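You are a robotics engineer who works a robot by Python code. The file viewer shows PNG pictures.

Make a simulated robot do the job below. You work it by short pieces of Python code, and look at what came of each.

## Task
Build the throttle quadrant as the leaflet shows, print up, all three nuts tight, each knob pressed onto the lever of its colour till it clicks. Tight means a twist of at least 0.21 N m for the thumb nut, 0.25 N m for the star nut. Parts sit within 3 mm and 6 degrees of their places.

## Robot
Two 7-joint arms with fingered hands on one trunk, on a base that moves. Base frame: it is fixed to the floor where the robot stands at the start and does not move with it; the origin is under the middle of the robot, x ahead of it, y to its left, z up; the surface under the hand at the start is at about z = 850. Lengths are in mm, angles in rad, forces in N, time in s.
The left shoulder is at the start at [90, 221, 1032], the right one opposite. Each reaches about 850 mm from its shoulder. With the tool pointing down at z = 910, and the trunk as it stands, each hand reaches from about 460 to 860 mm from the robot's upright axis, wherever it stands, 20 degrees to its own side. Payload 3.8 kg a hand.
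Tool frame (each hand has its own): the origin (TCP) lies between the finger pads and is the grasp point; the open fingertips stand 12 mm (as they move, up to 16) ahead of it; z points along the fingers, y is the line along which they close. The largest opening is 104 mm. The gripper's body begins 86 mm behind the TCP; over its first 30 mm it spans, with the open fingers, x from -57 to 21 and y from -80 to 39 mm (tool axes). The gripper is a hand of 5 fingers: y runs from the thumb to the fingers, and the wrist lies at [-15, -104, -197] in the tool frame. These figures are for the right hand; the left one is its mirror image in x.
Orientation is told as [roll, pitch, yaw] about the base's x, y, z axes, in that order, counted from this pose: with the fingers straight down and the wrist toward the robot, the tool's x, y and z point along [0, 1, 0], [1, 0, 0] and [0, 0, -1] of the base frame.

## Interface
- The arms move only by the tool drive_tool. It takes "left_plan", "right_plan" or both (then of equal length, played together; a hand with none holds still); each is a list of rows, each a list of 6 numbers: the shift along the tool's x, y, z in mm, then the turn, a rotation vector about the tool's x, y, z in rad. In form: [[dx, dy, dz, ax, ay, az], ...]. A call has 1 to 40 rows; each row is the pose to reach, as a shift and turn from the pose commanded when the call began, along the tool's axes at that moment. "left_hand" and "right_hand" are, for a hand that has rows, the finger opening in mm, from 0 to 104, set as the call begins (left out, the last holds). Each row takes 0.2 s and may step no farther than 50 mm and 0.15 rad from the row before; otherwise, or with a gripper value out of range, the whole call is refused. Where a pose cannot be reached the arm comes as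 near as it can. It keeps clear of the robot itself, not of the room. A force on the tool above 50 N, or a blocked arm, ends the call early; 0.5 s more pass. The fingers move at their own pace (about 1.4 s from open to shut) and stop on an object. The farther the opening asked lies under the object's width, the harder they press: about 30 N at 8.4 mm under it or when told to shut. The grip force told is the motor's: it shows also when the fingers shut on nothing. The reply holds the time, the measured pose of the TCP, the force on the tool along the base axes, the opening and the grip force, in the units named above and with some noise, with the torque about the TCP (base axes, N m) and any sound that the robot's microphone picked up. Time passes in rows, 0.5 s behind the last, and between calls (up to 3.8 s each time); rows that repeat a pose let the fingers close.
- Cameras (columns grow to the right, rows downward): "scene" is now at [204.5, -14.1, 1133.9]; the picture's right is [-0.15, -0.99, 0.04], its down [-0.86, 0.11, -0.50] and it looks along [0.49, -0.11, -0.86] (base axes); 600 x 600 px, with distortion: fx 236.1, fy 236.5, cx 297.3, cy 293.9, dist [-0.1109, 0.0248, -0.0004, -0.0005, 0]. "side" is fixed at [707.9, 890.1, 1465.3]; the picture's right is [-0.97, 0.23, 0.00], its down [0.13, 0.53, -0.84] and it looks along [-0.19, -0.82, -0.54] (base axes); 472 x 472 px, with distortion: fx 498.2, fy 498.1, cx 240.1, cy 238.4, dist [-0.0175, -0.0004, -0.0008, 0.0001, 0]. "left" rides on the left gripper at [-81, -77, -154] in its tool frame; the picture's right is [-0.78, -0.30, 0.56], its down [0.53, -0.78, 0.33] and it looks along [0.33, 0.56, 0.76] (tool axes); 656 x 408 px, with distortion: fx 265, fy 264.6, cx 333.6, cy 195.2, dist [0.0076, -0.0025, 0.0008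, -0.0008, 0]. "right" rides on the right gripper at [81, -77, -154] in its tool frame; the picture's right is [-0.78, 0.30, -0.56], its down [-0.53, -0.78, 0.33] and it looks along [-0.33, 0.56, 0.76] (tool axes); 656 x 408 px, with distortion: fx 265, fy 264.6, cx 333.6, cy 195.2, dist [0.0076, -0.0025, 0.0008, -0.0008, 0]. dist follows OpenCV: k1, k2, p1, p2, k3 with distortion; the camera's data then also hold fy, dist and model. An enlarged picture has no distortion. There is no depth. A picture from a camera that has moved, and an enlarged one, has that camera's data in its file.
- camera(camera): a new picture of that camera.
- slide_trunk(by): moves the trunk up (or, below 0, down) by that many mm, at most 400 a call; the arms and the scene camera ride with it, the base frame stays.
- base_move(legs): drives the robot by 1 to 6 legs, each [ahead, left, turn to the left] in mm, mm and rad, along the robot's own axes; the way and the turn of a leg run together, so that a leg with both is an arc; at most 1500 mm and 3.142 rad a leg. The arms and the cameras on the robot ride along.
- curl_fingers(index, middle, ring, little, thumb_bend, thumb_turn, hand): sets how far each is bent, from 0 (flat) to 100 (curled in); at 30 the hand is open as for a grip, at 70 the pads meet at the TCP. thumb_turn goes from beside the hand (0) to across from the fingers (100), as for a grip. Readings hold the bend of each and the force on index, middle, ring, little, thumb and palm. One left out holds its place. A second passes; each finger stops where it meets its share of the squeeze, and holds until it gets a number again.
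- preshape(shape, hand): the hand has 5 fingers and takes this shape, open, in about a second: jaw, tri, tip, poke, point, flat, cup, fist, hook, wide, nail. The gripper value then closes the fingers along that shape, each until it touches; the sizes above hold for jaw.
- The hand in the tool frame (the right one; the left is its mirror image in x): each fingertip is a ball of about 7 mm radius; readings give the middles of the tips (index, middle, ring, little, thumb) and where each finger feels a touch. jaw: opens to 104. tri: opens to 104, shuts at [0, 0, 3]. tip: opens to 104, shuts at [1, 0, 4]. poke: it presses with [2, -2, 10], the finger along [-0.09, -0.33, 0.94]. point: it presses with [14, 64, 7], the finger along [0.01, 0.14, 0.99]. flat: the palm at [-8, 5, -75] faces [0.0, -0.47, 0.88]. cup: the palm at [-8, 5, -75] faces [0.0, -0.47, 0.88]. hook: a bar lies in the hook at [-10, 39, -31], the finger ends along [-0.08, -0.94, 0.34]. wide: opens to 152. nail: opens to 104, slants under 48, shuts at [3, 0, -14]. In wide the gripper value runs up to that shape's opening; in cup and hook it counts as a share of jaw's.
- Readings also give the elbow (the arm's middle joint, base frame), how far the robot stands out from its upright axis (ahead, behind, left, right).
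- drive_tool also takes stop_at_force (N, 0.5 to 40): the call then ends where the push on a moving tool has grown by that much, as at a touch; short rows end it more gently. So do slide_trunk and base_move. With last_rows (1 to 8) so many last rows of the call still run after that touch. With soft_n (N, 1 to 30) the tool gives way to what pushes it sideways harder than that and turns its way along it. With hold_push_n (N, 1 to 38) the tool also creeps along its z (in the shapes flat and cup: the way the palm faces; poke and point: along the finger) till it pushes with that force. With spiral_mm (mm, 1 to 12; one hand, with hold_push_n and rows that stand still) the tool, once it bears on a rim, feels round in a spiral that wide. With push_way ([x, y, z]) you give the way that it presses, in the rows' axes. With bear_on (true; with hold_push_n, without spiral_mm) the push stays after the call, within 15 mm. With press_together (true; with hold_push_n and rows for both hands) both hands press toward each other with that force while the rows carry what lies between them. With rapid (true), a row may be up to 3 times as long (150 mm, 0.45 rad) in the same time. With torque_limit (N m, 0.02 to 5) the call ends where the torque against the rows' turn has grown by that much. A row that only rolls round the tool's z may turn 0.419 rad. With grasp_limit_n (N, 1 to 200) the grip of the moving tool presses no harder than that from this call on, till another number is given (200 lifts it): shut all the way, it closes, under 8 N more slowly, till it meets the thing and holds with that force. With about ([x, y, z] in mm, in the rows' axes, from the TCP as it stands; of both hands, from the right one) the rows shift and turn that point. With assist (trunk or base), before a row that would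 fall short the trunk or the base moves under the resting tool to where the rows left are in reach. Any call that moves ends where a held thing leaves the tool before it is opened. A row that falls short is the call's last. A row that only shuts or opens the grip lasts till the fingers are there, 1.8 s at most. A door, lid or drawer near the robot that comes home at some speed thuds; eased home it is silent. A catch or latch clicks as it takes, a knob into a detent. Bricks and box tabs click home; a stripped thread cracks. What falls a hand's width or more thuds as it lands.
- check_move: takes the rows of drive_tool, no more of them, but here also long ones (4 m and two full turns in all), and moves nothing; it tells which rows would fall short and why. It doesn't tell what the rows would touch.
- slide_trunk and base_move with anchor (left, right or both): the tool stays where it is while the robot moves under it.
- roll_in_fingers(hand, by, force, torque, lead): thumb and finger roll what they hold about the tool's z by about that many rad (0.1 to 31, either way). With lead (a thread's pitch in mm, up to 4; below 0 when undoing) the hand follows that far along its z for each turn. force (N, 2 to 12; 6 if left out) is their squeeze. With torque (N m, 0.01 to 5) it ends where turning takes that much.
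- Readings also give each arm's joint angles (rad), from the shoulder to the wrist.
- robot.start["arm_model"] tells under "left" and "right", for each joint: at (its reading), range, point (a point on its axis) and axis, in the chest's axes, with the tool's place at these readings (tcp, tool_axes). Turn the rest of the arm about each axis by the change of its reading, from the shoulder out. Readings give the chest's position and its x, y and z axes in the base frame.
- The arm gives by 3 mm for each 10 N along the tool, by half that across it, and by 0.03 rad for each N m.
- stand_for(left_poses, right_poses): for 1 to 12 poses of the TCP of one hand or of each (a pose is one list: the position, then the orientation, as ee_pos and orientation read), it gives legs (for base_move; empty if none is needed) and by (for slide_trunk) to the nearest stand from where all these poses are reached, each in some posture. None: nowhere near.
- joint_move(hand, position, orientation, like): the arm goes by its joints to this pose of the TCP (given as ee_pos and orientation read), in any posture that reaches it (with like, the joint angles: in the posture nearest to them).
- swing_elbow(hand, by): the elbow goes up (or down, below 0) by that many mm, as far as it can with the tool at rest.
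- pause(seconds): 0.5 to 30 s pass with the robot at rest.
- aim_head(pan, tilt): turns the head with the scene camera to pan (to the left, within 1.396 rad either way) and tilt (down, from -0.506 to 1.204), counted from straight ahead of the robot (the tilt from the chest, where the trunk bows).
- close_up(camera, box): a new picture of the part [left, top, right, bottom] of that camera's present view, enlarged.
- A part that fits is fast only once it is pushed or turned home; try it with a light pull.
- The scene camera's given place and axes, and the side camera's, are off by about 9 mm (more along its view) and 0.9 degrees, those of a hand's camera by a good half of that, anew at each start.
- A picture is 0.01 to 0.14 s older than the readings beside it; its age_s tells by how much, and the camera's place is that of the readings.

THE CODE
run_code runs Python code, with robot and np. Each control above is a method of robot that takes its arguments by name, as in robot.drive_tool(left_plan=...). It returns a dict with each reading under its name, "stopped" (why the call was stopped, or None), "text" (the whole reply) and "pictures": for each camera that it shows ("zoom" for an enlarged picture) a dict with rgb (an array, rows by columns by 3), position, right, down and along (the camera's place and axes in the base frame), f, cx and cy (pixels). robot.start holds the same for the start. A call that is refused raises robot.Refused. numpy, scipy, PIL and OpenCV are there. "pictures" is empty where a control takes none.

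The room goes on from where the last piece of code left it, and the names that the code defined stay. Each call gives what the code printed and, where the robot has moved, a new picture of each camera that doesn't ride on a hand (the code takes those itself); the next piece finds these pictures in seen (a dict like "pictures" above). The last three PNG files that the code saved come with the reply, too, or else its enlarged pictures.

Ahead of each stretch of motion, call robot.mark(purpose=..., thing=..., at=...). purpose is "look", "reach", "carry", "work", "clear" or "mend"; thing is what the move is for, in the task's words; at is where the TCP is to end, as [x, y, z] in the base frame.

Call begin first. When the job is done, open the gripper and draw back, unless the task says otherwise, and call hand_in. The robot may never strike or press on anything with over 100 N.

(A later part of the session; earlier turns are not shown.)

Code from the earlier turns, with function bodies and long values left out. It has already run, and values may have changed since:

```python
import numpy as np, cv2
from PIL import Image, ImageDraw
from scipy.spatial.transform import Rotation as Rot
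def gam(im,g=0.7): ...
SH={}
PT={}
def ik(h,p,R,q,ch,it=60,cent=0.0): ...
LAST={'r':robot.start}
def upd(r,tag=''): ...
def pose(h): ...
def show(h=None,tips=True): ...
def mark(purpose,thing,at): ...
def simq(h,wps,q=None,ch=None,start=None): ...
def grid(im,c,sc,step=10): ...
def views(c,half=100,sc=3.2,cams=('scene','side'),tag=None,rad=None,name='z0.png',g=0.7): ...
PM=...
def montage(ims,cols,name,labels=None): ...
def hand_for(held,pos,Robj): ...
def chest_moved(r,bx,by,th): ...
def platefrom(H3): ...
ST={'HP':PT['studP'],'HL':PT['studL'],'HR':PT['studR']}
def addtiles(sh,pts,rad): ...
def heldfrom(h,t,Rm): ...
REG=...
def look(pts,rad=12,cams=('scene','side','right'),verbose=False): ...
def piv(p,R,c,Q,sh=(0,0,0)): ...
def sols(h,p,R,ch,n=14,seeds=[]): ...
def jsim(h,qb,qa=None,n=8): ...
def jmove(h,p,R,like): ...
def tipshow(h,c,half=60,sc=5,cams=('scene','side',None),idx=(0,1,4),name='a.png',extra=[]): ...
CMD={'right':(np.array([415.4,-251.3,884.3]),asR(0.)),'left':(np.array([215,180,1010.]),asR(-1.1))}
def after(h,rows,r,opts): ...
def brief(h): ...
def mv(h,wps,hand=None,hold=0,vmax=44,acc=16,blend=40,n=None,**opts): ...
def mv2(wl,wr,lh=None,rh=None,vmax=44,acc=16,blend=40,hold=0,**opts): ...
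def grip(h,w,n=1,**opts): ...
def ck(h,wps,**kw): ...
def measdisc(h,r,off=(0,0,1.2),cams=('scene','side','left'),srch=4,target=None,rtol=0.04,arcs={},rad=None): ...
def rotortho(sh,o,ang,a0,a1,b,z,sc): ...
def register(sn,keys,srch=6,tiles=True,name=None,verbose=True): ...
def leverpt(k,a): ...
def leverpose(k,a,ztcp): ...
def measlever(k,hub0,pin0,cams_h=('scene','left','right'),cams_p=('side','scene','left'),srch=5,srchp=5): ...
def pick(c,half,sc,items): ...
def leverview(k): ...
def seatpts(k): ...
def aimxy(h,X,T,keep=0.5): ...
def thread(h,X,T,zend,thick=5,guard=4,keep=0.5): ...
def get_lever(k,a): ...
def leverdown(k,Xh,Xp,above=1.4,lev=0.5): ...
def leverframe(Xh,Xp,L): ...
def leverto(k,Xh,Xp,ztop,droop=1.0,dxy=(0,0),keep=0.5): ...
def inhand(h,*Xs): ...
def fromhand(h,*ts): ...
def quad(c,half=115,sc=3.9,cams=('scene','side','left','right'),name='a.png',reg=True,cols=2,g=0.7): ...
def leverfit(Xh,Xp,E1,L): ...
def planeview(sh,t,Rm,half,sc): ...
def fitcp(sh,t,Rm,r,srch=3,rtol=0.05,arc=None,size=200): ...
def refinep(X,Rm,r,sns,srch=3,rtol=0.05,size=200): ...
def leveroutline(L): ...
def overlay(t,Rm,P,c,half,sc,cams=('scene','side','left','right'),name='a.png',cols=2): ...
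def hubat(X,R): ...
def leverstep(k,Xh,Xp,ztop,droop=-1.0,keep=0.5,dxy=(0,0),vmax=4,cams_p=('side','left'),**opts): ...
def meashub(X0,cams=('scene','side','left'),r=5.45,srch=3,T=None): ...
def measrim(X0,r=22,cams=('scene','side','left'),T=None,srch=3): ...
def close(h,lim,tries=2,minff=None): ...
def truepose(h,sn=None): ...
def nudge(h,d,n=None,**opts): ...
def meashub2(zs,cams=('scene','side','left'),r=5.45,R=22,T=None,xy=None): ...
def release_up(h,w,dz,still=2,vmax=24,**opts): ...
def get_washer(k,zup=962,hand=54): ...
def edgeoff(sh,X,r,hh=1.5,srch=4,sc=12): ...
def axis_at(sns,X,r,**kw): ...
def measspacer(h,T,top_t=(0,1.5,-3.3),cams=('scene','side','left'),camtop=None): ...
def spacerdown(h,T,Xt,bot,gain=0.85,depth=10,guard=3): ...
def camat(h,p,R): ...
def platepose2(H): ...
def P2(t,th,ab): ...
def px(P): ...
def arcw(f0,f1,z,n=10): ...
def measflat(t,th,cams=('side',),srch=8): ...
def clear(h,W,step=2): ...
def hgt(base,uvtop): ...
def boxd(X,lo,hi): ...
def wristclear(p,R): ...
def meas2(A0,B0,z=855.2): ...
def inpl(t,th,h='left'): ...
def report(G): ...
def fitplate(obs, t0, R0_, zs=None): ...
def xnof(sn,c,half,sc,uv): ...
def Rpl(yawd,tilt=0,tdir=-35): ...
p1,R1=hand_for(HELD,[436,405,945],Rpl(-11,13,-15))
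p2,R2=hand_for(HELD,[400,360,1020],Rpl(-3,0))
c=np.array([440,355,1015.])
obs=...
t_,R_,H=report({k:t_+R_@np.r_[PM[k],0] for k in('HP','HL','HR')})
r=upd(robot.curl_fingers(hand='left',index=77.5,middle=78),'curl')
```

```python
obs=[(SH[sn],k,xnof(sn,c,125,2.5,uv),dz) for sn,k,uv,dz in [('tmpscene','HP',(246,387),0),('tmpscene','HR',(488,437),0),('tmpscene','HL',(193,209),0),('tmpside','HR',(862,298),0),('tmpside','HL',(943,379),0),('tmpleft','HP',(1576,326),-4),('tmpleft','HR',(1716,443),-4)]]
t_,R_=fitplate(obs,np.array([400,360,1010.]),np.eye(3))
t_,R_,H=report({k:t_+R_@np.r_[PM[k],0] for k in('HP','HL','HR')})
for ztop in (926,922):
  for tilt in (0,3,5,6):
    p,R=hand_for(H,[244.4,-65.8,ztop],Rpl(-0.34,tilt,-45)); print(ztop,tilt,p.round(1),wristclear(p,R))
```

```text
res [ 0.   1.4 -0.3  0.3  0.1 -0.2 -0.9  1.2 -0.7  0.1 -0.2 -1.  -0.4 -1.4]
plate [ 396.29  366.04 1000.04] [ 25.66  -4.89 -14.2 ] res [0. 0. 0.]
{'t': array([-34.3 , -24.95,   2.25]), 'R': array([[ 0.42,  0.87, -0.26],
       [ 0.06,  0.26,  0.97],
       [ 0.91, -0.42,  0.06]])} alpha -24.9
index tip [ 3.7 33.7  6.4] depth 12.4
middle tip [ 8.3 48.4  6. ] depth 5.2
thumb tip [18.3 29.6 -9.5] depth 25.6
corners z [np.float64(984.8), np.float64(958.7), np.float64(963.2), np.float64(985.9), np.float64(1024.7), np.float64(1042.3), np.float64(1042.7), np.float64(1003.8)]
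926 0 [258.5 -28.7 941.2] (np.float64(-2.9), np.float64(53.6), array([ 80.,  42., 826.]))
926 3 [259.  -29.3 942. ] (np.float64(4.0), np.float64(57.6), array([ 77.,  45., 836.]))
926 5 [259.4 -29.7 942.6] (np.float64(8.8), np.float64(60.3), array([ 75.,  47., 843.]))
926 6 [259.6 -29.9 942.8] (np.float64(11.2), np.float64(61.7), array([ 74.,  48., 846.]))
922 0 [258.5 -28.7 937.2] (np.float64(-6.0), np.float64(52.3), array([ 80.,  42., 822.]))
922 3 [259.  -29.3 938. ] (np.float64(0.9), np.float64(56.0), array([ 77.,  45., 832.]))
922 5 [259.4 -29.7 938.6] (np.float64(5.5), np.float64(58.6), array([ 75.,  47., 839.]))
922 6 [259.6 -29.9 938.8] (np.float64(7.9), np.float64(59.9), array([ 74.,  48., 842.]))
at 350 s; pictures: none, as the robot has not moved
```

```python
HELD=H; CMD['left']=pose('left'); pc,Rc=CMD['left']
th_t=np.array(LAST['r']['left_fingertips'][4]); thw=pc+Rc@th_t
p1,R1=hand_for(HELD,[392,350,1012],Rpl(-8,4,-45)); p2,R2=hand_for(HELD,[244.4+109.5,-65.8+233.4,1010],Rpl(-0.34,4,-45))
W=[(p1,R1),(p2,R2)]
clear('left',W,2); ck('left',W,vmax=26,acc=6)
# reach at the board from the near stand
chm=chest_moved(LAST['r'],-257,-33,0); o=simq('left',W,start=CMD['left']); q=o[-1][3]
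for zt in(1010,960,926,918):
    p,R=hand_for(HELD,[244.4,-65.8,zt],Rpl(-0.34,5,-45)); q,e,P,mg=ik('left',p,R,q,chm,it=60,cent=0.005); print(zt,p.round(),'err %.1f mg %.2f'%(e,mg),q.round(2),'elbow',P[3].round(),'wrist',P[5].round())
```

```text
0 tcp [ 414.  389. 1031.] wrist [273. 538. 941.] cam [247. 433. 950.] err 0.0 mg 0.53 elbow [-40. 511. 842.]
2 tcp [ 413.  387. 1030.] wrist [258. 514. 931.] cam [238. 411. 959.] err 0.0 mg 0.58 elbow [-54. 478. 831.]
4 tcp [ 404.  352. 1028.] wrist [230. 447. 925.] cam [222. 350. 973.] err 0.0 mg 0.42 elbow [-83. 429. 824.]
6 tcp [ 384.  269. 1027.] wrist [205. 354. 924.] cam [202. 256. 973.] err 0.0 mg 0.27 elbow [-110.  377.  828.]
8 tcp [ 370.  211. 1026.] wrist [188. 288. 924.] cam [189. 191. 972.] err 0.0 mg 0.13 elbow [-128.  334.  840.]
9 tcp [ 369.  204. 1026.] wrist [186. 280. 924.] cam [188. 182. 972.] err 0.0 mg 0.12 elbow [-130.  330.  842.]
[-0.08 -0.29 -0.32  2.1   2.38 -0.31 -2.39]
17 rows: left hand would fall short: row 13, 15, 16, 17 (row 13: the arm would meet the robot's body; short by 7.0 mm and 0.0 rad; another posture of the arm reaches the last pose; with assist the robot looks for a place from which the rows are in reach)
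1010 [ 259.  -30. 1027.] err 0.0 mg 0.14 [-0.08 -0.26 -0.33  2.11  2.38 -0.27 -2.39] elbow [-238.  102.  840.] wrist [ 75.  47. 927.]
960 [259. -30. 977.] err 0.0 mg 0.10 [-0.12 -0.3  -0.27  1.99  2.46 -0.44 -2.48] elbow [-250.   94.  844.] wrist [ 75.  47. 877.]
926 [259. -30. 943.] err 0.0 mg 0.08 [-0.14 -0.32 -0.22  1.9   2.49 -0.55 -2.52] elbow [-252.   90.  846.] wrist [ 75.  47. 843.]
918 [259. -30. 935.] err 0.0 mg 0.08 [-0.14 -0.32 -0.21  1.88  2.5  -0.58 -2.53] elbow [-252.   89.  847.] wrist [ 75.  47. 835.]
at 350 s; pictures: scene, side
```

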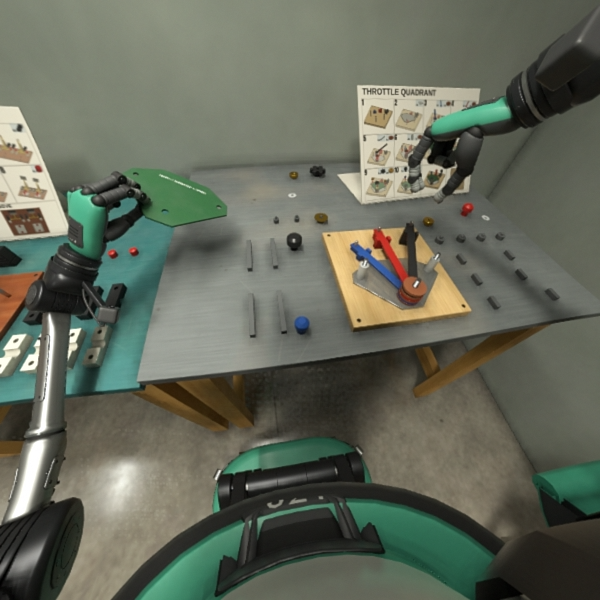

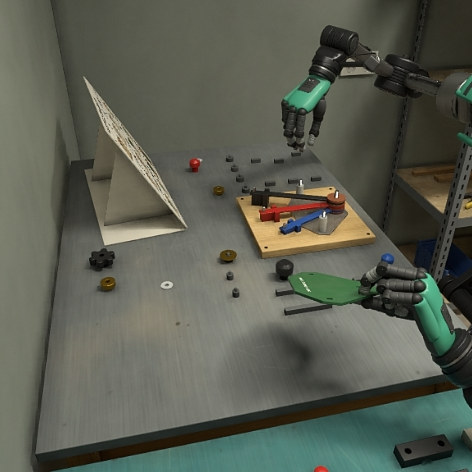

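```python
BT=np.array([-257,-130.]); dB=BT-np.array(LAST['r']['robot x, y, heading'][:2]); print(dB)
p2,R2=hand_for(HELD,[244.4-dB[0],-65.8-dB[1],1010],Rpl(-0.34,4,-45))
W=[(p1,R1),(p2,R2)]
r=ck('left',W+[(p2+[0,0,-92],R2)],vmax=26,acc=6)
if 'every row' in r['text']:
    mv('left',W,vmax=22,acc=5)
    r=LAST['r']; print(r['left_bend'],r['left_fingertips'],r.get('left_touch'),r['left_joint angles'])
    c=np.array([394,265,1005.]); views(c,half=125,sc=2.5,cams=('scene','side','left'),name='a.png');
```

```text
[-109.3 -330.2]
16 rows: every row is in reach
t 353.5 left [369.2, 302.5, 1025.7] [-1.51, -1.335, 1.064] F [0.5, 0.3, -1.1] T [0.05, 0.07, 0.0] w 7.3 g 7.7 ff [3.3, 3.4, 0.1, 0.1, 8.5, 0.1] elbow [-130.9, 399.1, 829.7]
  off cmd [ 0.7  1.8 -0.6] [ 0.09  0.22 -0.39]
[78.0, 78.0, 100.0, 100.0, 70.0, 100.0] [[-5.0, -10.0, -8.2], [9.3, -6.8, -10.4], [24.6, -10.5, -61.6], [36.3, -8.8, -67.2], [1.6, -25.5, 5.9]] [[-3.6, -14.3, -9.5], [13.4, -12.6, -7.1], None, None, [2.1, -20.3, 6.9]] [-0.077, -0.061, -0.108, 2.197, 2.398, -0.3, -2.094]
at 354 s; pictures: scene, side, a.png
```

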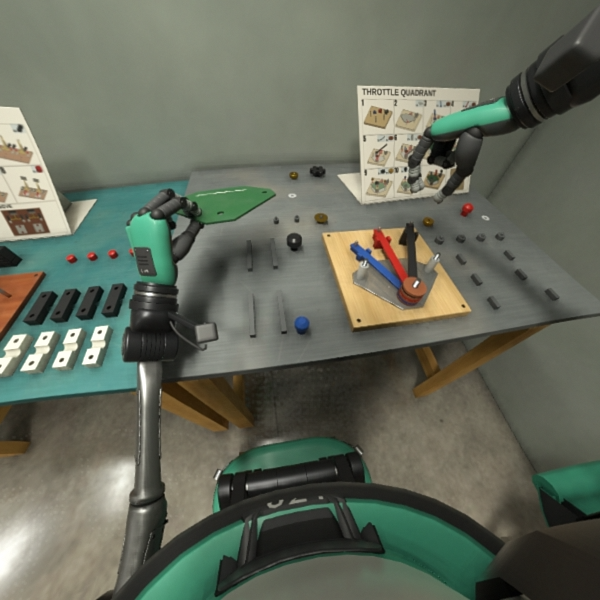

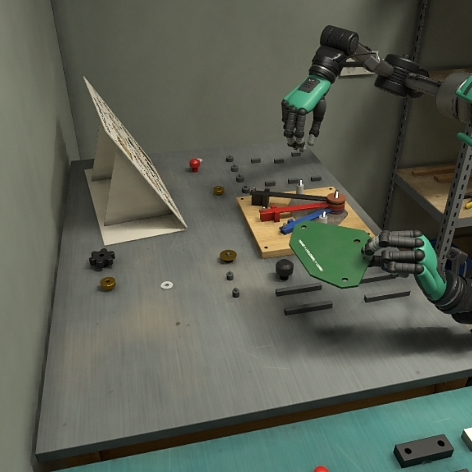

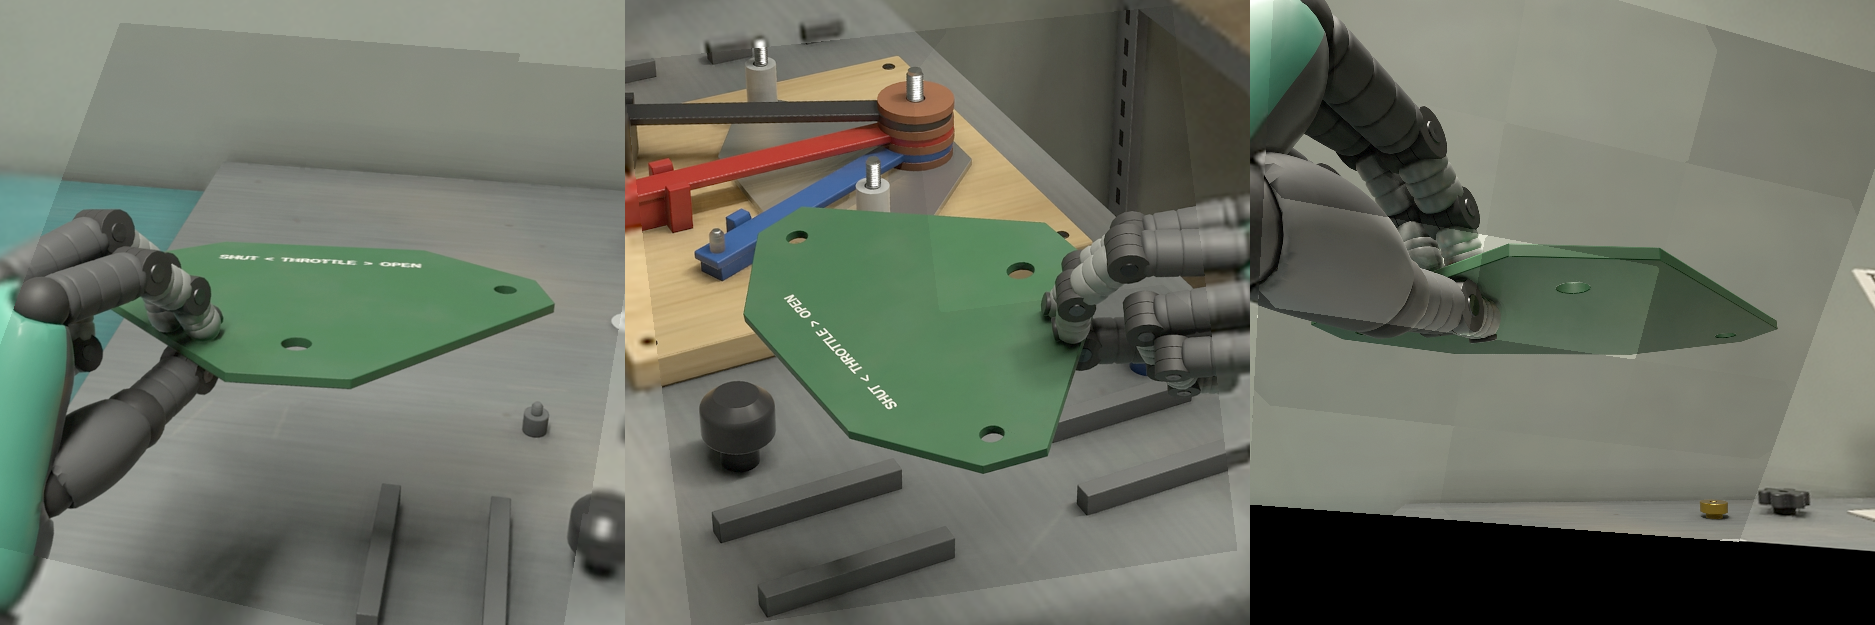

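```python
r=upd(robot.base_move(legs=[[float(dB[0]),float(dB[1]),0]]),'base'); show()
CMD['left']=pose('left'); CMD['right']=pose('right')
p,R=pose('left'); print('plate est',p+R@HELD['t'])
quad(np.array([285,-66,965.]),half=140,sc=3.2,cams=('scene','side','left','right'),reg=False)
```

```text
t 356.7 stopped: None base [-255.3, -132.7, -0.001] chest [-236.7, -135.3, 1125.8]
  left [257.4, -33.1, 1025.5] [-1.511, -1.335, 1.062] F [0.8, 0.8, -1.3] T [0.08, 0.06, 0.01] w 7.3 g 7.6 fingers
   ff [3.3, 3.3, 0.0, 0.0, 8.5, 0.0] tips [[-5.0, -10.0, -8.2], [9.3, -6.8, -10.4], [24.6, -10.5, -61.6], [36.3, -8.8, -67.2], [2.9, -24.7, 5.9]] 
   q [-0.079, -0.063, -0.108, 2.197, 2.395, -0.302, -2.093] elbow [-240.5, 63.6, 830.5]
  right [218.8, -405.9, 1049.2] [-0.003, 0.001, 0.5] F [0.1, -0.6, -0.7] T [0.01, 0.01, 0.01] w 23.0 g 0.0 tri
   ff [0.0, 0.0, 0.1, 0.0, 0.1, 0.0] tips [[9.2, 19.3, 4.3], [-7.8, 18.1, 4.1], [-25.6, -7.2, -55.3], [-35.9, -8.7, -61.9], [-0.3, -19.7, 3.1]] 
   q [1.459, 1.368, -0.862, 2.049, 1.602, -1.342, 0.18] elbow [-114.2, -637.9, 1114.0]
  > left_touch: [[-4.6, -15.0, -8.6], [13.4, -12.9, -6.3], -, -, [1.9, -20.3, 6.6]]
plate est [ 242.16  -69.25 1009.21]
at 357 s; pictures: scene, side, a.png
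```

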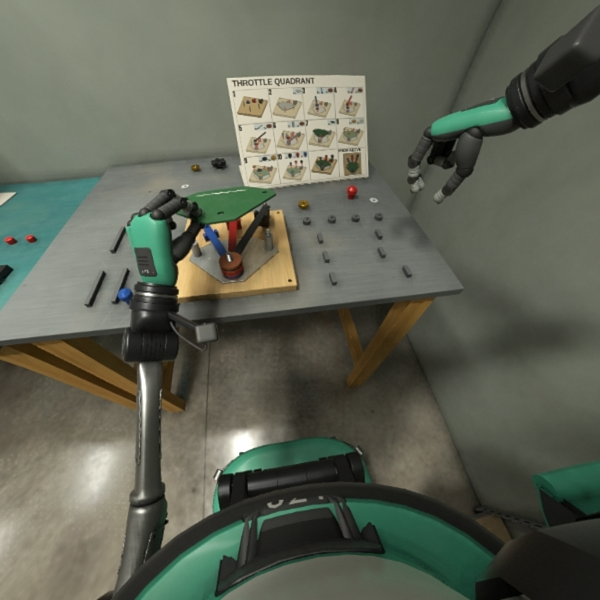

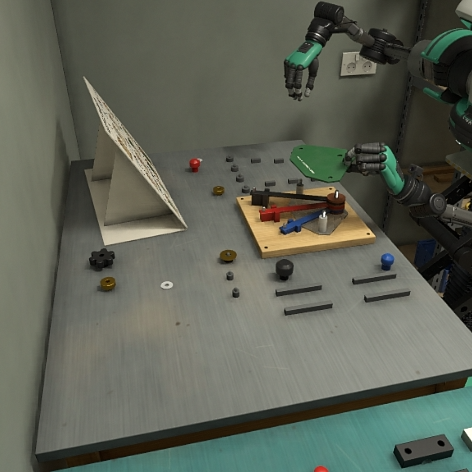

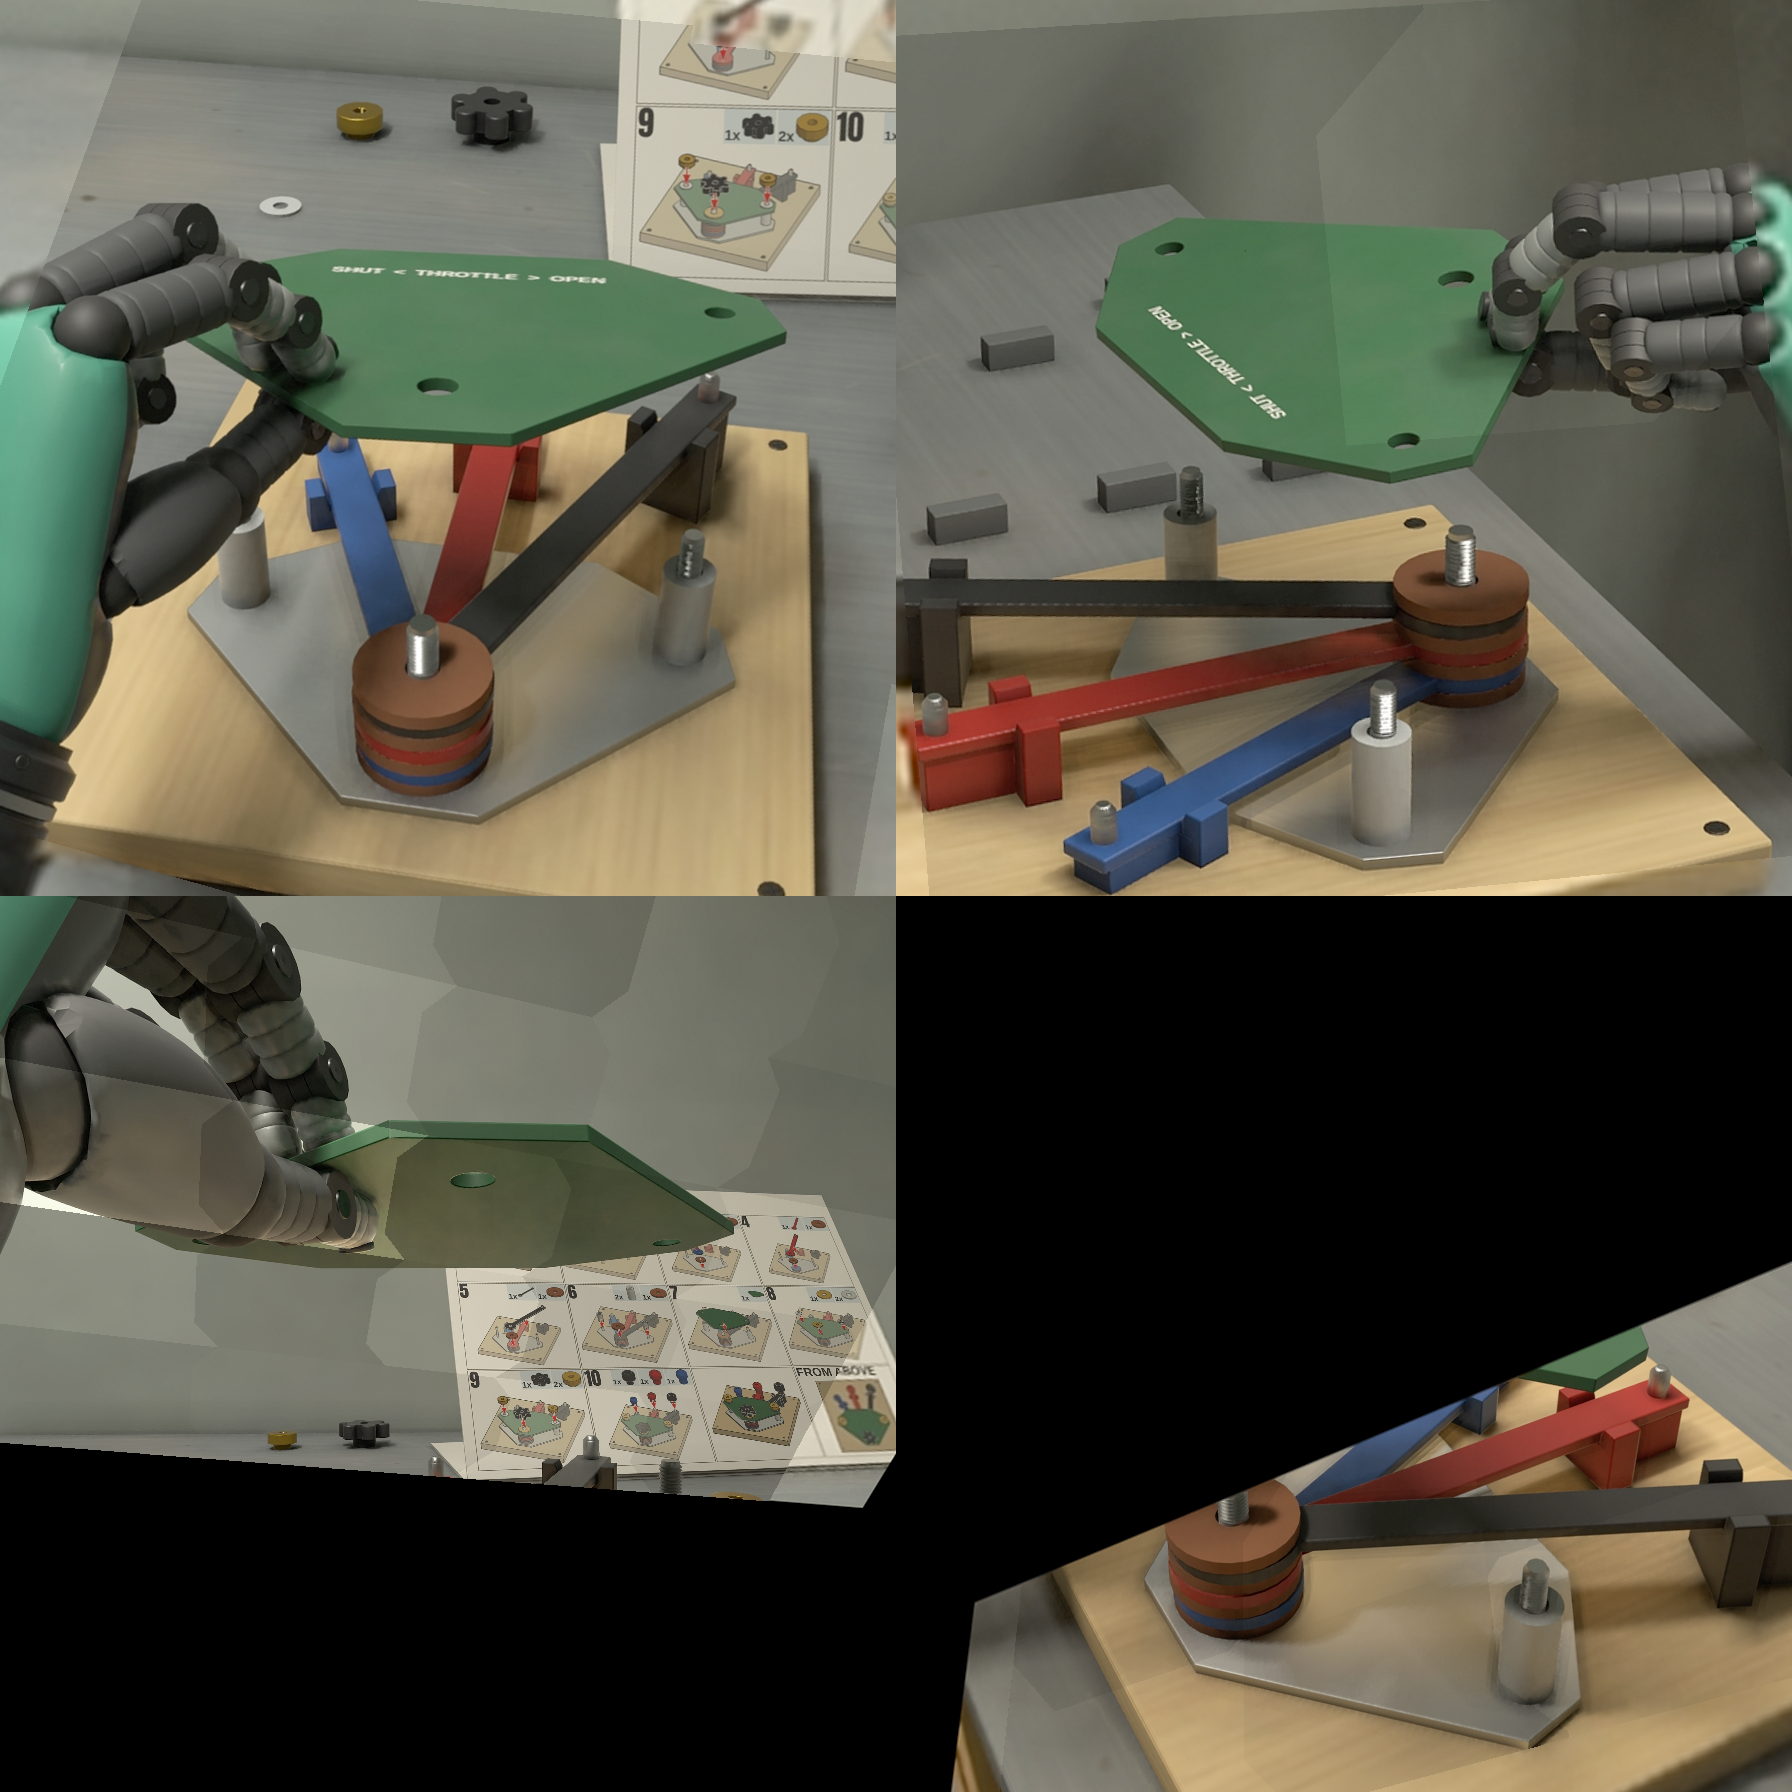

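```python
print(REG, {k:PT[k].round(1) for k in('FL','FR','NL','NR')})
REG['scene']=['FR','NR','studR','studP','nutR','washR']
def measplate2(use={'HP':('scene','side'),'HR':('scene','side'),'HL':('side',)},srch=5,init=None,verbose=False):
    p,R=pose('left'); t,Rm=init or (p+R@HELD['t'],R@HELD['R'])
    cams_=sorted(set(sum([list(v) for v in use.values()],[])))
    look([t+Rm@np.r_[PM[k],0] for k in use],14,cams_,verbose=verbose)
    for it in range(2):
        obs=[];ims=[]
        for k in use:
            for cam in use[k]:
                dz=-4 if cam=='left' else 0
                X,rr,xn,v=fitcp(SH['t'+cam],t+Rm@np.r_[PM[k],dz],Rm,5.5 if k=='HP' else 4.5,srch if it==0 else 1.2,0.05,size=200); obs.append((SH['t'+cam],k,np.array(xn),dz)); ims.append(v)
        t,Rm=fitplate(obs,t,Rm)
    montage(ims,len(ims),'b.png')
    print('plate',t.round(2),np.degrees(Rot.from_matrix(Rm).as_euler('xyz')).round(2))
    for k in('HP','HL','HR'):
        X=t+Rm@np.r_[PM[k],-4]; print('  ',k,'bottom - stud tip',(X-ST[k]).round(2))
    return t,Rm
t_,R_=measplate2(verbose=True,srch=7); HELD=heldfrom('left',t_,R_); print(HELD)
for ztop in (926,922):
  for tilt in (0,3,5):
    p,R=hand_for(HELD,[244.4,-65.8,ztop],Rpl(-0.34,tilt,-45)); print(ztop,tilt,p.round(1),wristclear(p,R))
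# table's front edge
sh=SH['tscene']; addtiles(sh,[np.array([157,-150,851.])],40); cc=np.array([157,-150,851.2]); Image.fromarray(grid(gam(sh.ortho(cc,25,10)),cc,10,5)).save('a.png')
```

```text
{'scene': ['FR', 'NL', 'NR', 'studR', 'studP', 'nutR', 'washR'], 'right': ['FL', 'FR', 'NL', 'NR', 'studR', 'studP'], 'side': [], 'left': ['FL', 'FR', 'NL', 'NR', 'studR', 'studP']} {'FL': array([446.9,  45.1, 871.1]), 'FR': array([ 445.5, -178.8,  871.1]), 'NL': array([209.9,  46.4, 871.1]), 'NR': array([ 208.7, -177.4,  871.1])}
tscene err [ 0.37 -0.09  0.26] [ 0.02 -0.03  0.02] {'FR': (0.2, 0.0), 'NR': (0.3, 0.1), 'studR': (0.3, 0.1), 'studP': (0.2, 0.1), 'nutR': (0.4, 0.2), 'washR': (0.2, 0.1)}
res [ 3.8  0.8  0.1 -1.7 -3.8 -1.5  3.   1.7 -2.3  0. ]
res [ 0.1  0.1 -0.1 -0.1 -0.3  0.3 -0.1 -0.3 -0.1  0. ]
plate [ 242.    -76.34 1010.41] [1.87 6.8  2.58]
   HP bottom - stud tip [ -2.82 -10.45  78.38]
   HL bottom - stud tip [-7.12 -7.55 75.68]
   HR bottom - stud tip [ 0.29 -7.12 70.55]
{'t': array([-40.87, -25.24,   5.19]), 'R': array([[ 0.48,  0.85, -0.21],
       [ 0.01,  0.23,  0.97],
       [ 0.88, -0.47,  0.11]])}
926 0 [260.1 -22.9 941.6] (np.float64(-14.2), np.float64(45.2), array([ 94.,  60., 816.]))
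926 3 [260.7 -23.5 942.6] (np.float64(-7.0), np.float64(49.0), array([ 91.,  64., 826.]))
926 5 [261.1 -23.9 943.3] (np.float64(-2.0), np.float64(51.7), array([ 88.,  66., 833.]))
922 0 [260.1 -22.9 937.6] (np.float64(-17.1), np.float64(44.5), array([ 94.,  60., 812.]))
922 3 [260.7 -23.5 938.6] (np.float64(-10.0), np.float64(47.9), array([ 91.,  64., 822.]))
922 5 [261.1 -23.9 939.3] (np.float64(-5.1), np.float64(50.4), array([ 88.,  66., 829.]))
at 357 s; pictures: b.png, a.png
```

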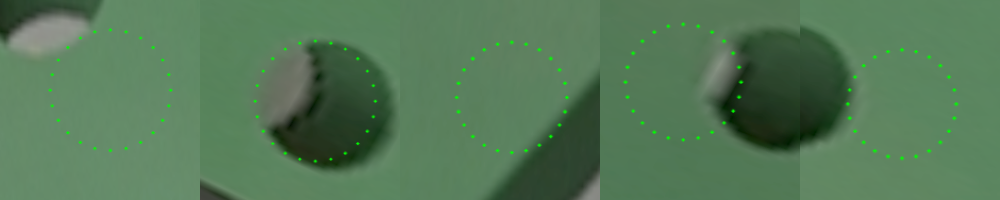

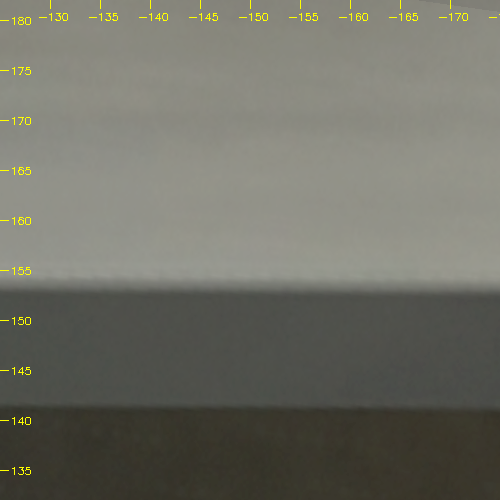

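```python
TAB=(np.array([154.5,-700,821.]),np.array([900,434,851.2]))
c=np.array([285,-66,965.])
obs=[(SH[sn],k,xnof(sn,c,140,3.2,uv),dz) for sn,k,uv,dz in [('tscene','HP',(437,386),0),('tscene','HR',(719,313),0),('tside','HR',(1169,248),0),('tside','HL',(1404,440),0),('tside','HP',(1455,278),0)]]
t_,R_=fitplate(obs,np.array([244,-66,1010.]),np.eye(3))
t_,R_=measplate2(init=(t_,R_),srch=2.5); HELD=heldfrom('left',t_,R_); print(HELD)
_=report({k:t_+R_@np.r_[PM[k],0] for k in('HP','HL','HR')})
for ztop in (926,922):
  for tilt in (0,3,5):
    p,R=hand_for(HELD,[244.4,-65.8,ztop],Rpl(-0.34,tilt,-45)); print(ztop,tilt,p.round(1),wristclear(p,R))
```

```text
res [ 0.1 -0.2  0.1 -0.2  0.1  0.2 -0.   0.   0.2  0.2]
res [-0.   0.  -0.2 -0.  -0.1  0.1  0.  -0.1  0.  -0. ]
res [-0.   0.  -0.2 -0.  -0.1  0.1  0.  -0.1  0.  -0. ]
plate [ 244.87  -70.82 1013.49] [-0.63  7.27  4.  ]
   HP bottom - stud tip [ 0.02 -5.12 81.46]
   HL bottom - stud tip [-6.8  -0.79 74.83]
   HR bottom - stud tip [ 5.35 -0.17 76.55]
{'t': array([-35.54, -20.8 ,   5.31]), 'R': array([[ 0.51,  0.85, -0.16],
       [ 0.  ,  0.18,  0.98],
       [ 0.86, -0.5 ,  0.09]])}
plate [ 244.87  -70.82 1013.49] [-0.63  7.27  4.  ] res [0. 0. 0.]
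{'t': array([-35.54, -20.8 ,   5.31]), 'R': array([[ 0.51,  0.85, -0.16],
       [ 0.  ,  0.18,  0.98],
       [ 0.86, -0.5 ,  0.09]])} alpha -30.0
index tip [ 3.9 34.6  4.5] depth 11.9
middle tip [ 9.2 48.4  5.1] depth 5.9
thumb tip [ 20.   31.6 -10. ] depth 25.4
corners z [np.float64(1013.0), np.float64(1004.3), np.float64(1001.2), np.float64(996.9), np.float64(995.9), np.float64(999.2), np.float64(1002.1), np.float64(1012.5)]
926 0 [258.1 -29.3 940.2] (np.float64(-15.6), np.float64(43.6), array([ 96.,  63., 817.]))
926 3 [258.6 -29.8 941.1] (np.float64(-8.3), np.float64(47.3), array([ 92.,  67., 828.]))
926 5 [259.  -30.2 941.6] (np.float64(-3.3), np.float64(49.9), array([ 90.,  70., 835.]))
922 0 [258.1 -29.3 936.2] (np.float64(-18.4), np.float64(43.0), array([ 96.,  63., 813.]))
922 3 [258.6 -29.8 937.1] (np.float64(-11.3), np.float64(46.4), array([ 92.,  67., 824.]))
922 5 [259.  -30.2 937.6] (np.float64(-6.3), np.float64(48.8), array([ 90.,  70., 831.]))
at 357 s; pictures: b.png
```

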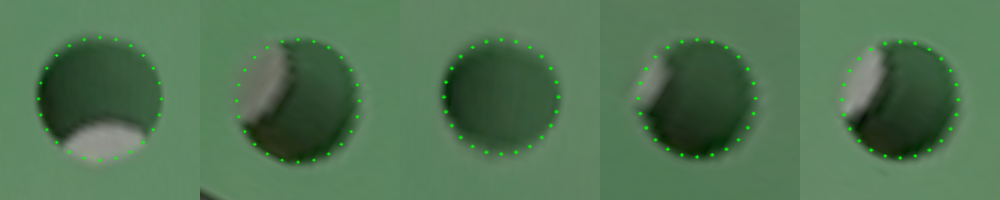

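```python
def plate_at(k,gap,Rm):
    t=ST[k]-Rm@np.r_[PM[k],-2]; t[2]=ST[k][2]+gap-(Rm@np.r_[PM[k],-4])[2]; return t
Rd=Rpl(-0.34,6,-45); td=plate_at('HR',3.5,Rd); ph_,Rh_=hand_for(HELD,td,Rd); print(td,ph_,wristclear(ph_,Rh_))
W=[(ph_+[0,0,25],Rh_),(ph_,Rh_,0.5)]
ck('left',W,vmax=18,acc=5)
mv('left',W,vmax=18,acc=5)
r=LAST['r']; print(r['left_fingertips'])
t_,R_=measplate2(srch=3.5); HELD=heldfrom('left',t_,R_); print(HELD)
quad(np.array([255,-50,915.]),half=150,sc=3.0,cams=('scene','side','left','right'),reg=False)
```

```text
[244.98 -66.41 943.88] [259.79 -31.02 959.75] (np.float64(12.9), np.float64(58.5), array([ 89.,  70., 856.]))
9 rows: every row is in reach
t 358.8 left [258.9, -29.0, 960.6] [-1.519, -1.434, 0.992] F [0.5, -0.1, -1.8] T [0.09, 0.03, 0.0] w 7.4 g 8.1 ff [3.5, 3.3, 0.0, 0.1, 8.5, 0.1] elbow [-235.7, 83.7, 828.3]
  off cmd [-0.9  2.   0.9] [-0.16 -0.15  0.2 ]
[[-5.0, -10.0, -8.2], [9.3, -6.8, -10.4], [24.6, -10.5, -61.6], [36.3, -8.8, -67.2], [2.9, -24.7, 5.9]]
res [ 0.  -0.  -0.1  0.  -0.1  0.   0.1 -0.   0.  -0. ]
res [ 0.  -0.  -0.1  0.  -0.1  0.   0.1 -0.   0.  -0. ]
plate [245.38 -65.59 944.05] [ 3.93  4.25 -0.12]
   HP bottom - stud tip [ 0.74  0.47 12.02]
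   HL bottom - stud tip [ 0.56  0.41 14.88]
   HR bottom - stud tip [0.37 0.99 4.1 ]
{'t': array([-35.82, -21.58,   6.85]), 'R': array([[ 0.5 ,  0.85, -0.16],
       [ 0.  ,  0.18,  0.98],
       [ 0.86, -0.5 ,  0.09]])}
at 359 s; pictures: scene, side, b.png, a.png
```

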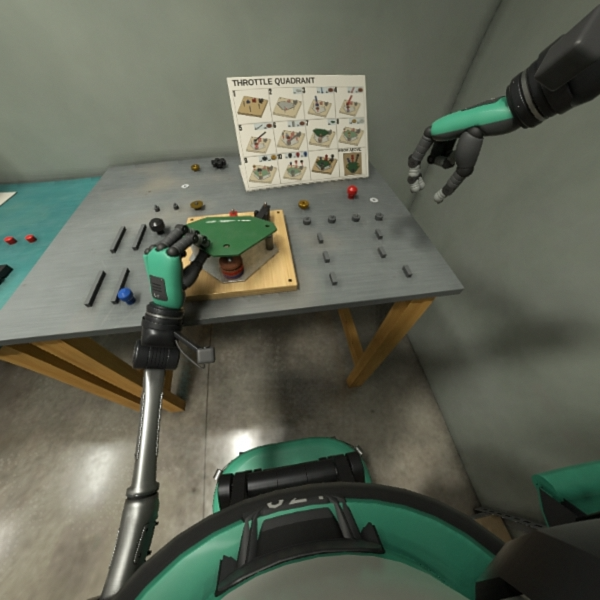

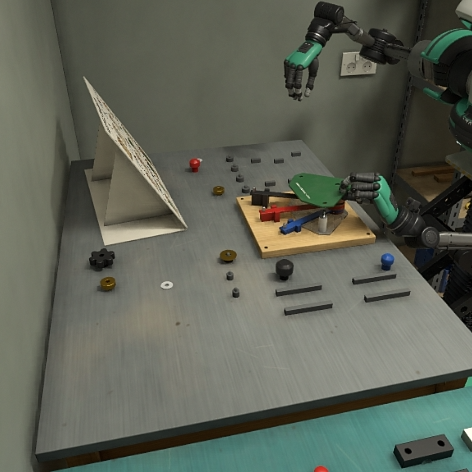

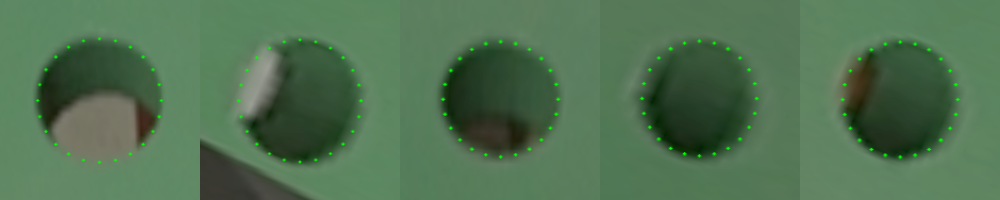

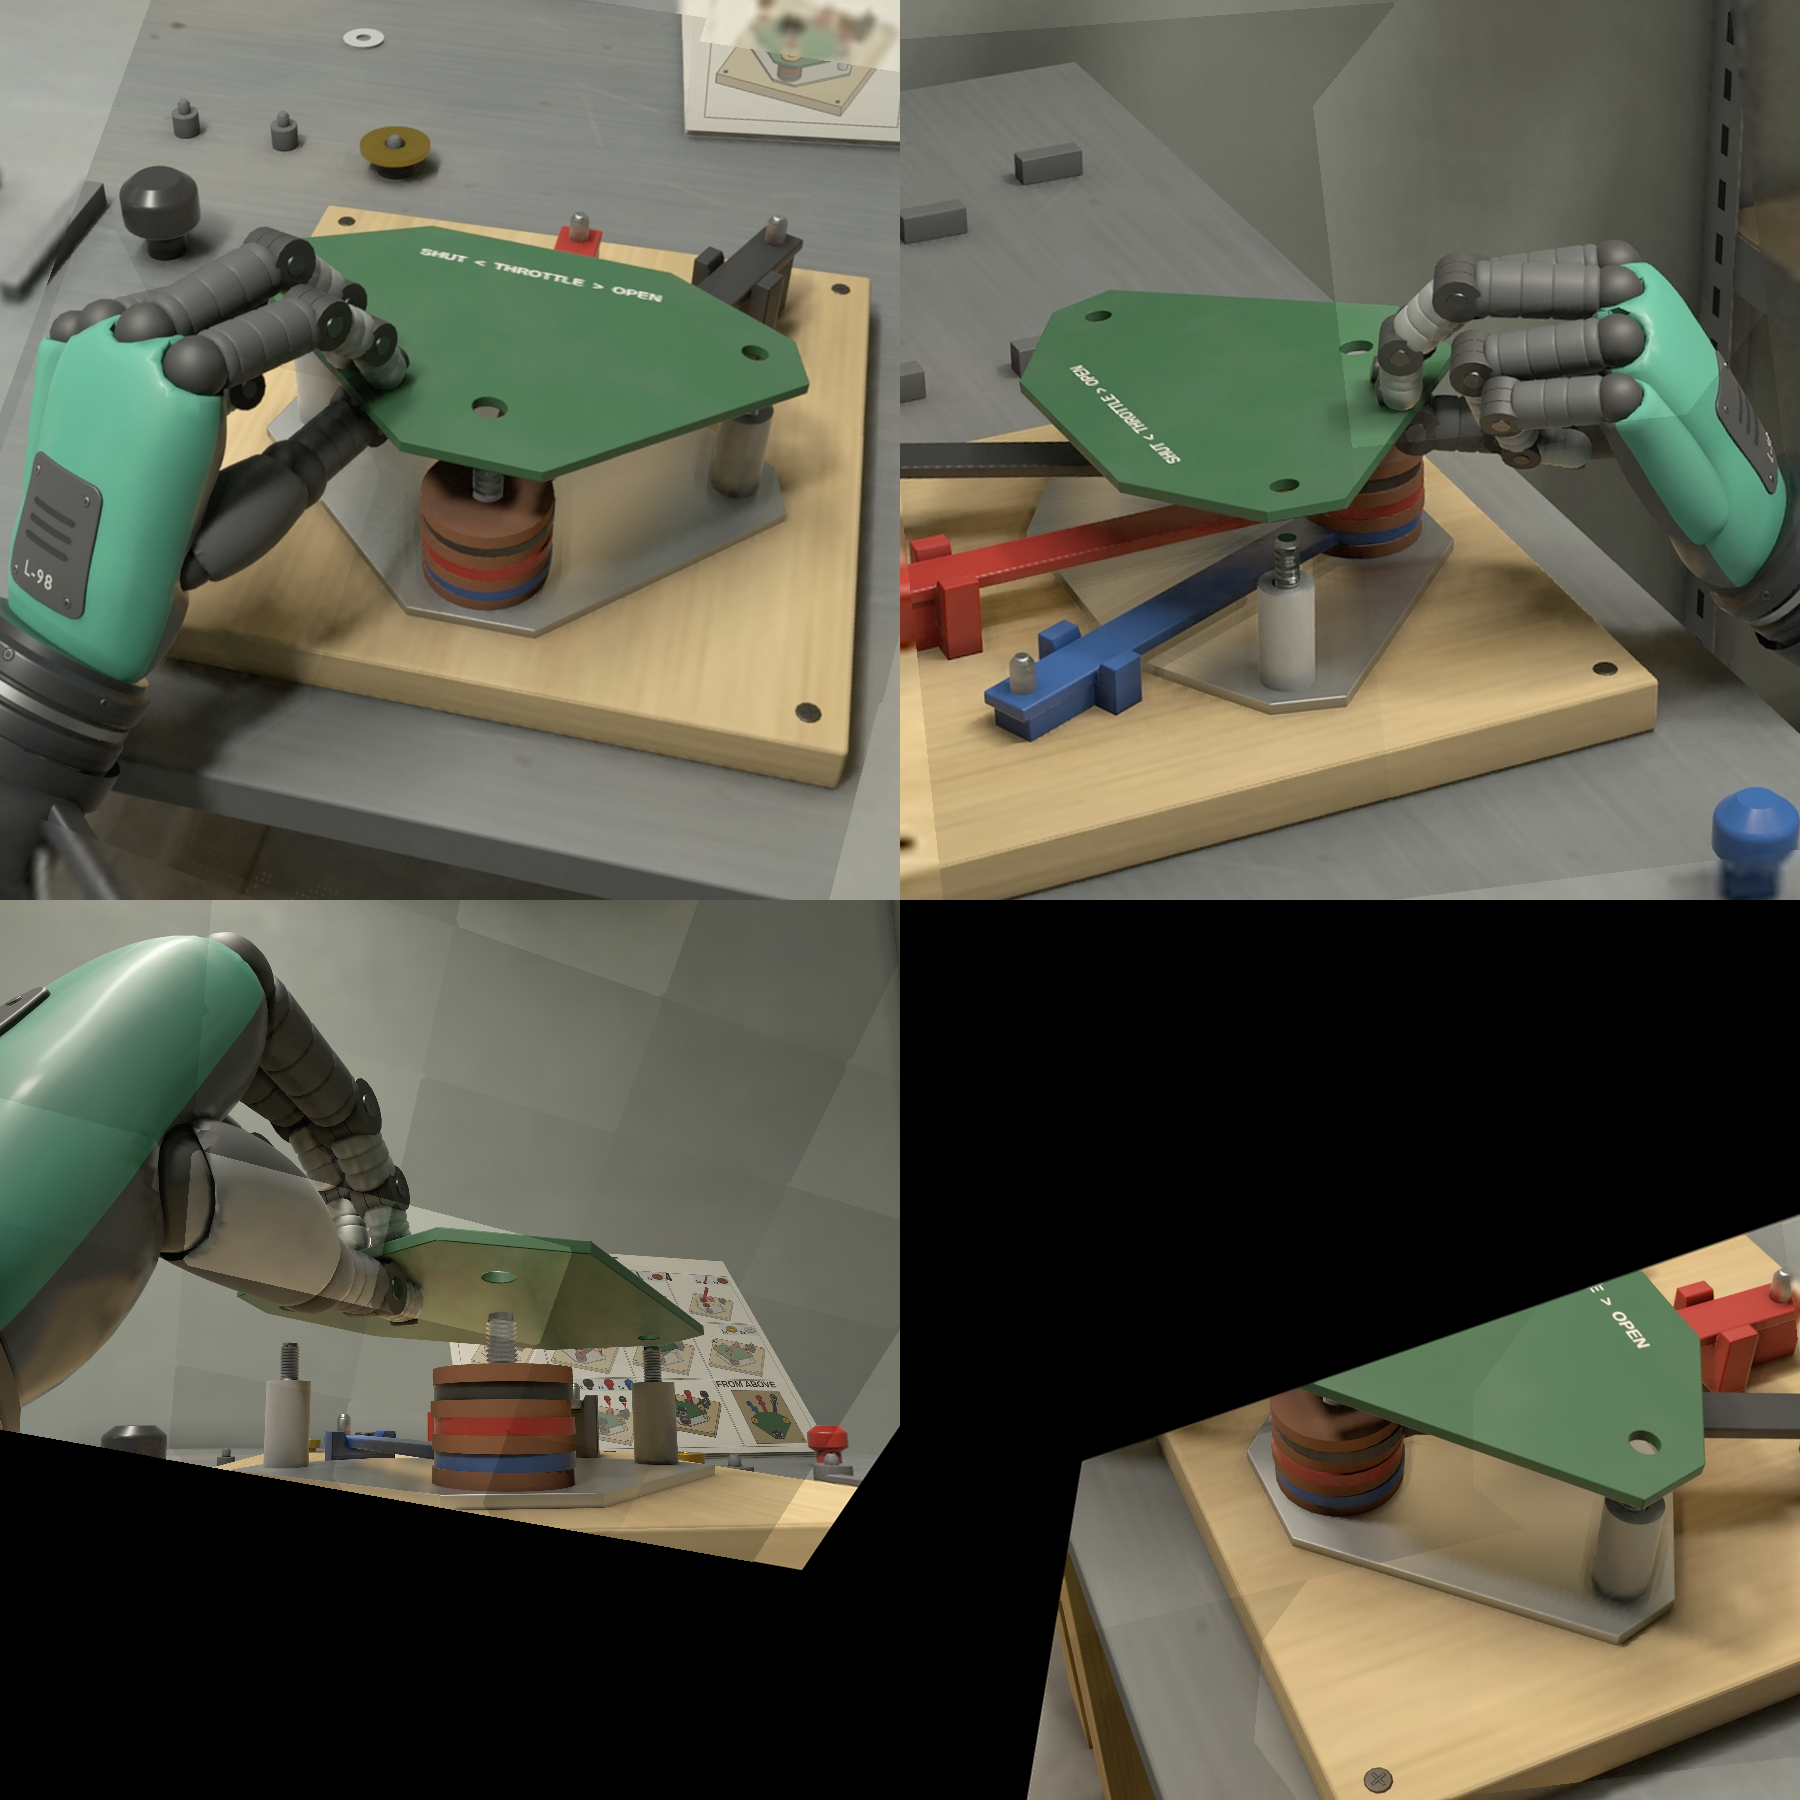

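```python
nudge('left',[-0.45,-0.7,-3.0],vmax=2)
t_,R_=measplate2(srch=2.5); HELD=heldfrom('left',t_,R_)
```

```text
t 359.7 left [258.1, -30.0, 956.5] [-1.518, -1.434, 0.99] F [-0.4, 0.0, -2.4] T [0.07, 0.05, -0.01] w 7.4 g 7.7 ff [3.4, 3.3, 0.1, 0.1, 8.7, 0.0] elbow [-239.4, 84.5, 829.1]
  off cmd [-1.2  1.7 -0.2] [-0.15 -0.14  0.14]
res [ 0.   0.1 -0.2 -0.1 -0.1 -0.   0.1  0.  -0.   0. ]
res [ 0.   0.1 -0.2 -0.1 -0.1 -0.   0.1  0.  -0.   0. ]
plate [244.68 -65.58 941.09] [ 3.8   4.2  -0.14]
   HP bottom - stud tip [0.05 0.47 9.05]
   HL bottom - stud tip [-0.11  0.4  11.79]
   HR bottom - stud tip [-0.32  0.96  1.36]
at 360 s; pictures: scene, side, b.png
```

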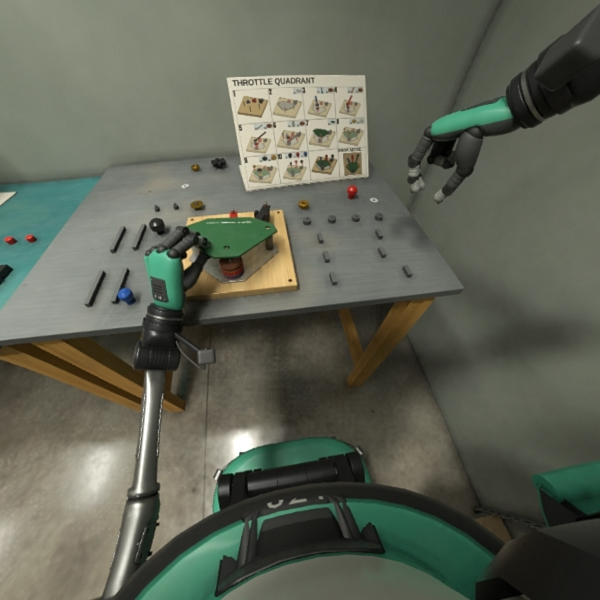

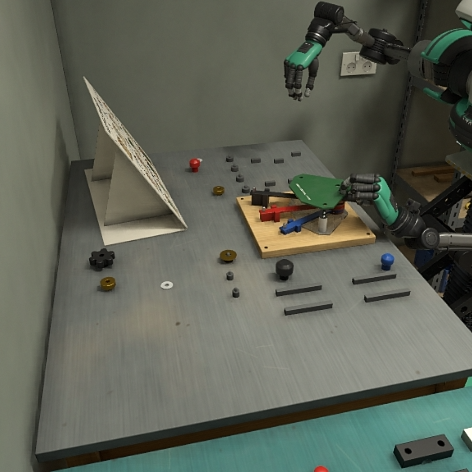

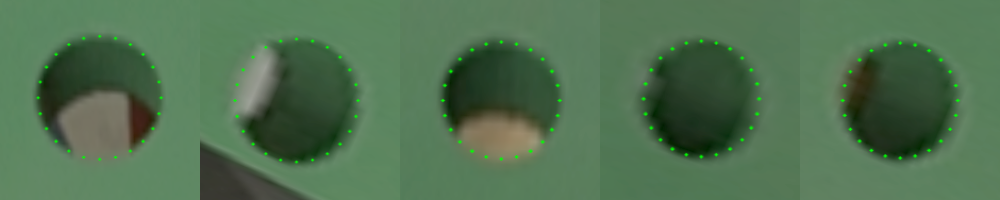

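```python
nudge('left',[0.15,-0.7,-6.2],vmax=2)
t_,R_=measplate2(srch=2.5); HELD=heldfrom('left',t_,R_); print(wristclear(*pose('left')))
quad(np.array([285,-90,925.]),half=95,sc=4.7,cams=('scene','side','left','right'),reg=False)
```

```text
t 361.0 left [259.3, -31.8, 950.2] [-1.517, -1.434, 0.991] F [0.1, 1.0, -1.7] T [0.08, 0.07, 0.0] w 7.4 g 7.9 ff [3.5, 3.4, 0.0, 0.0, 8.7, 0.1] elbow [-240.6, 76.6, 826.4]
  off cmd [-0.2  0.6 -0.3] [-0.15 -0.13  0.26]
res [ 0.   0.1 -0.  -0.1 -0.1  0.   0.  -0.  -0.   0. ]
res [ 0.   0.1 -0.  -0.1 -0.1  0.   0.  -0.  -0.   0. ]
plate [245.37 -66.78 935.13] [ 3.89  4.34 -0.07]
   HP bottom - stud tip [ 0.73 -0.72  3.09]
   HL bottom - stud tip [ 0.48 -0.72  5.81]
   HR bottom - stud tip [ 0.42 -0.15 -4.86]
(np.float64(5.5), np.float64(54.1), array([ 88.,  68., 846.]))
at 361 s; pictures: scene, side, b.png, a.png
```

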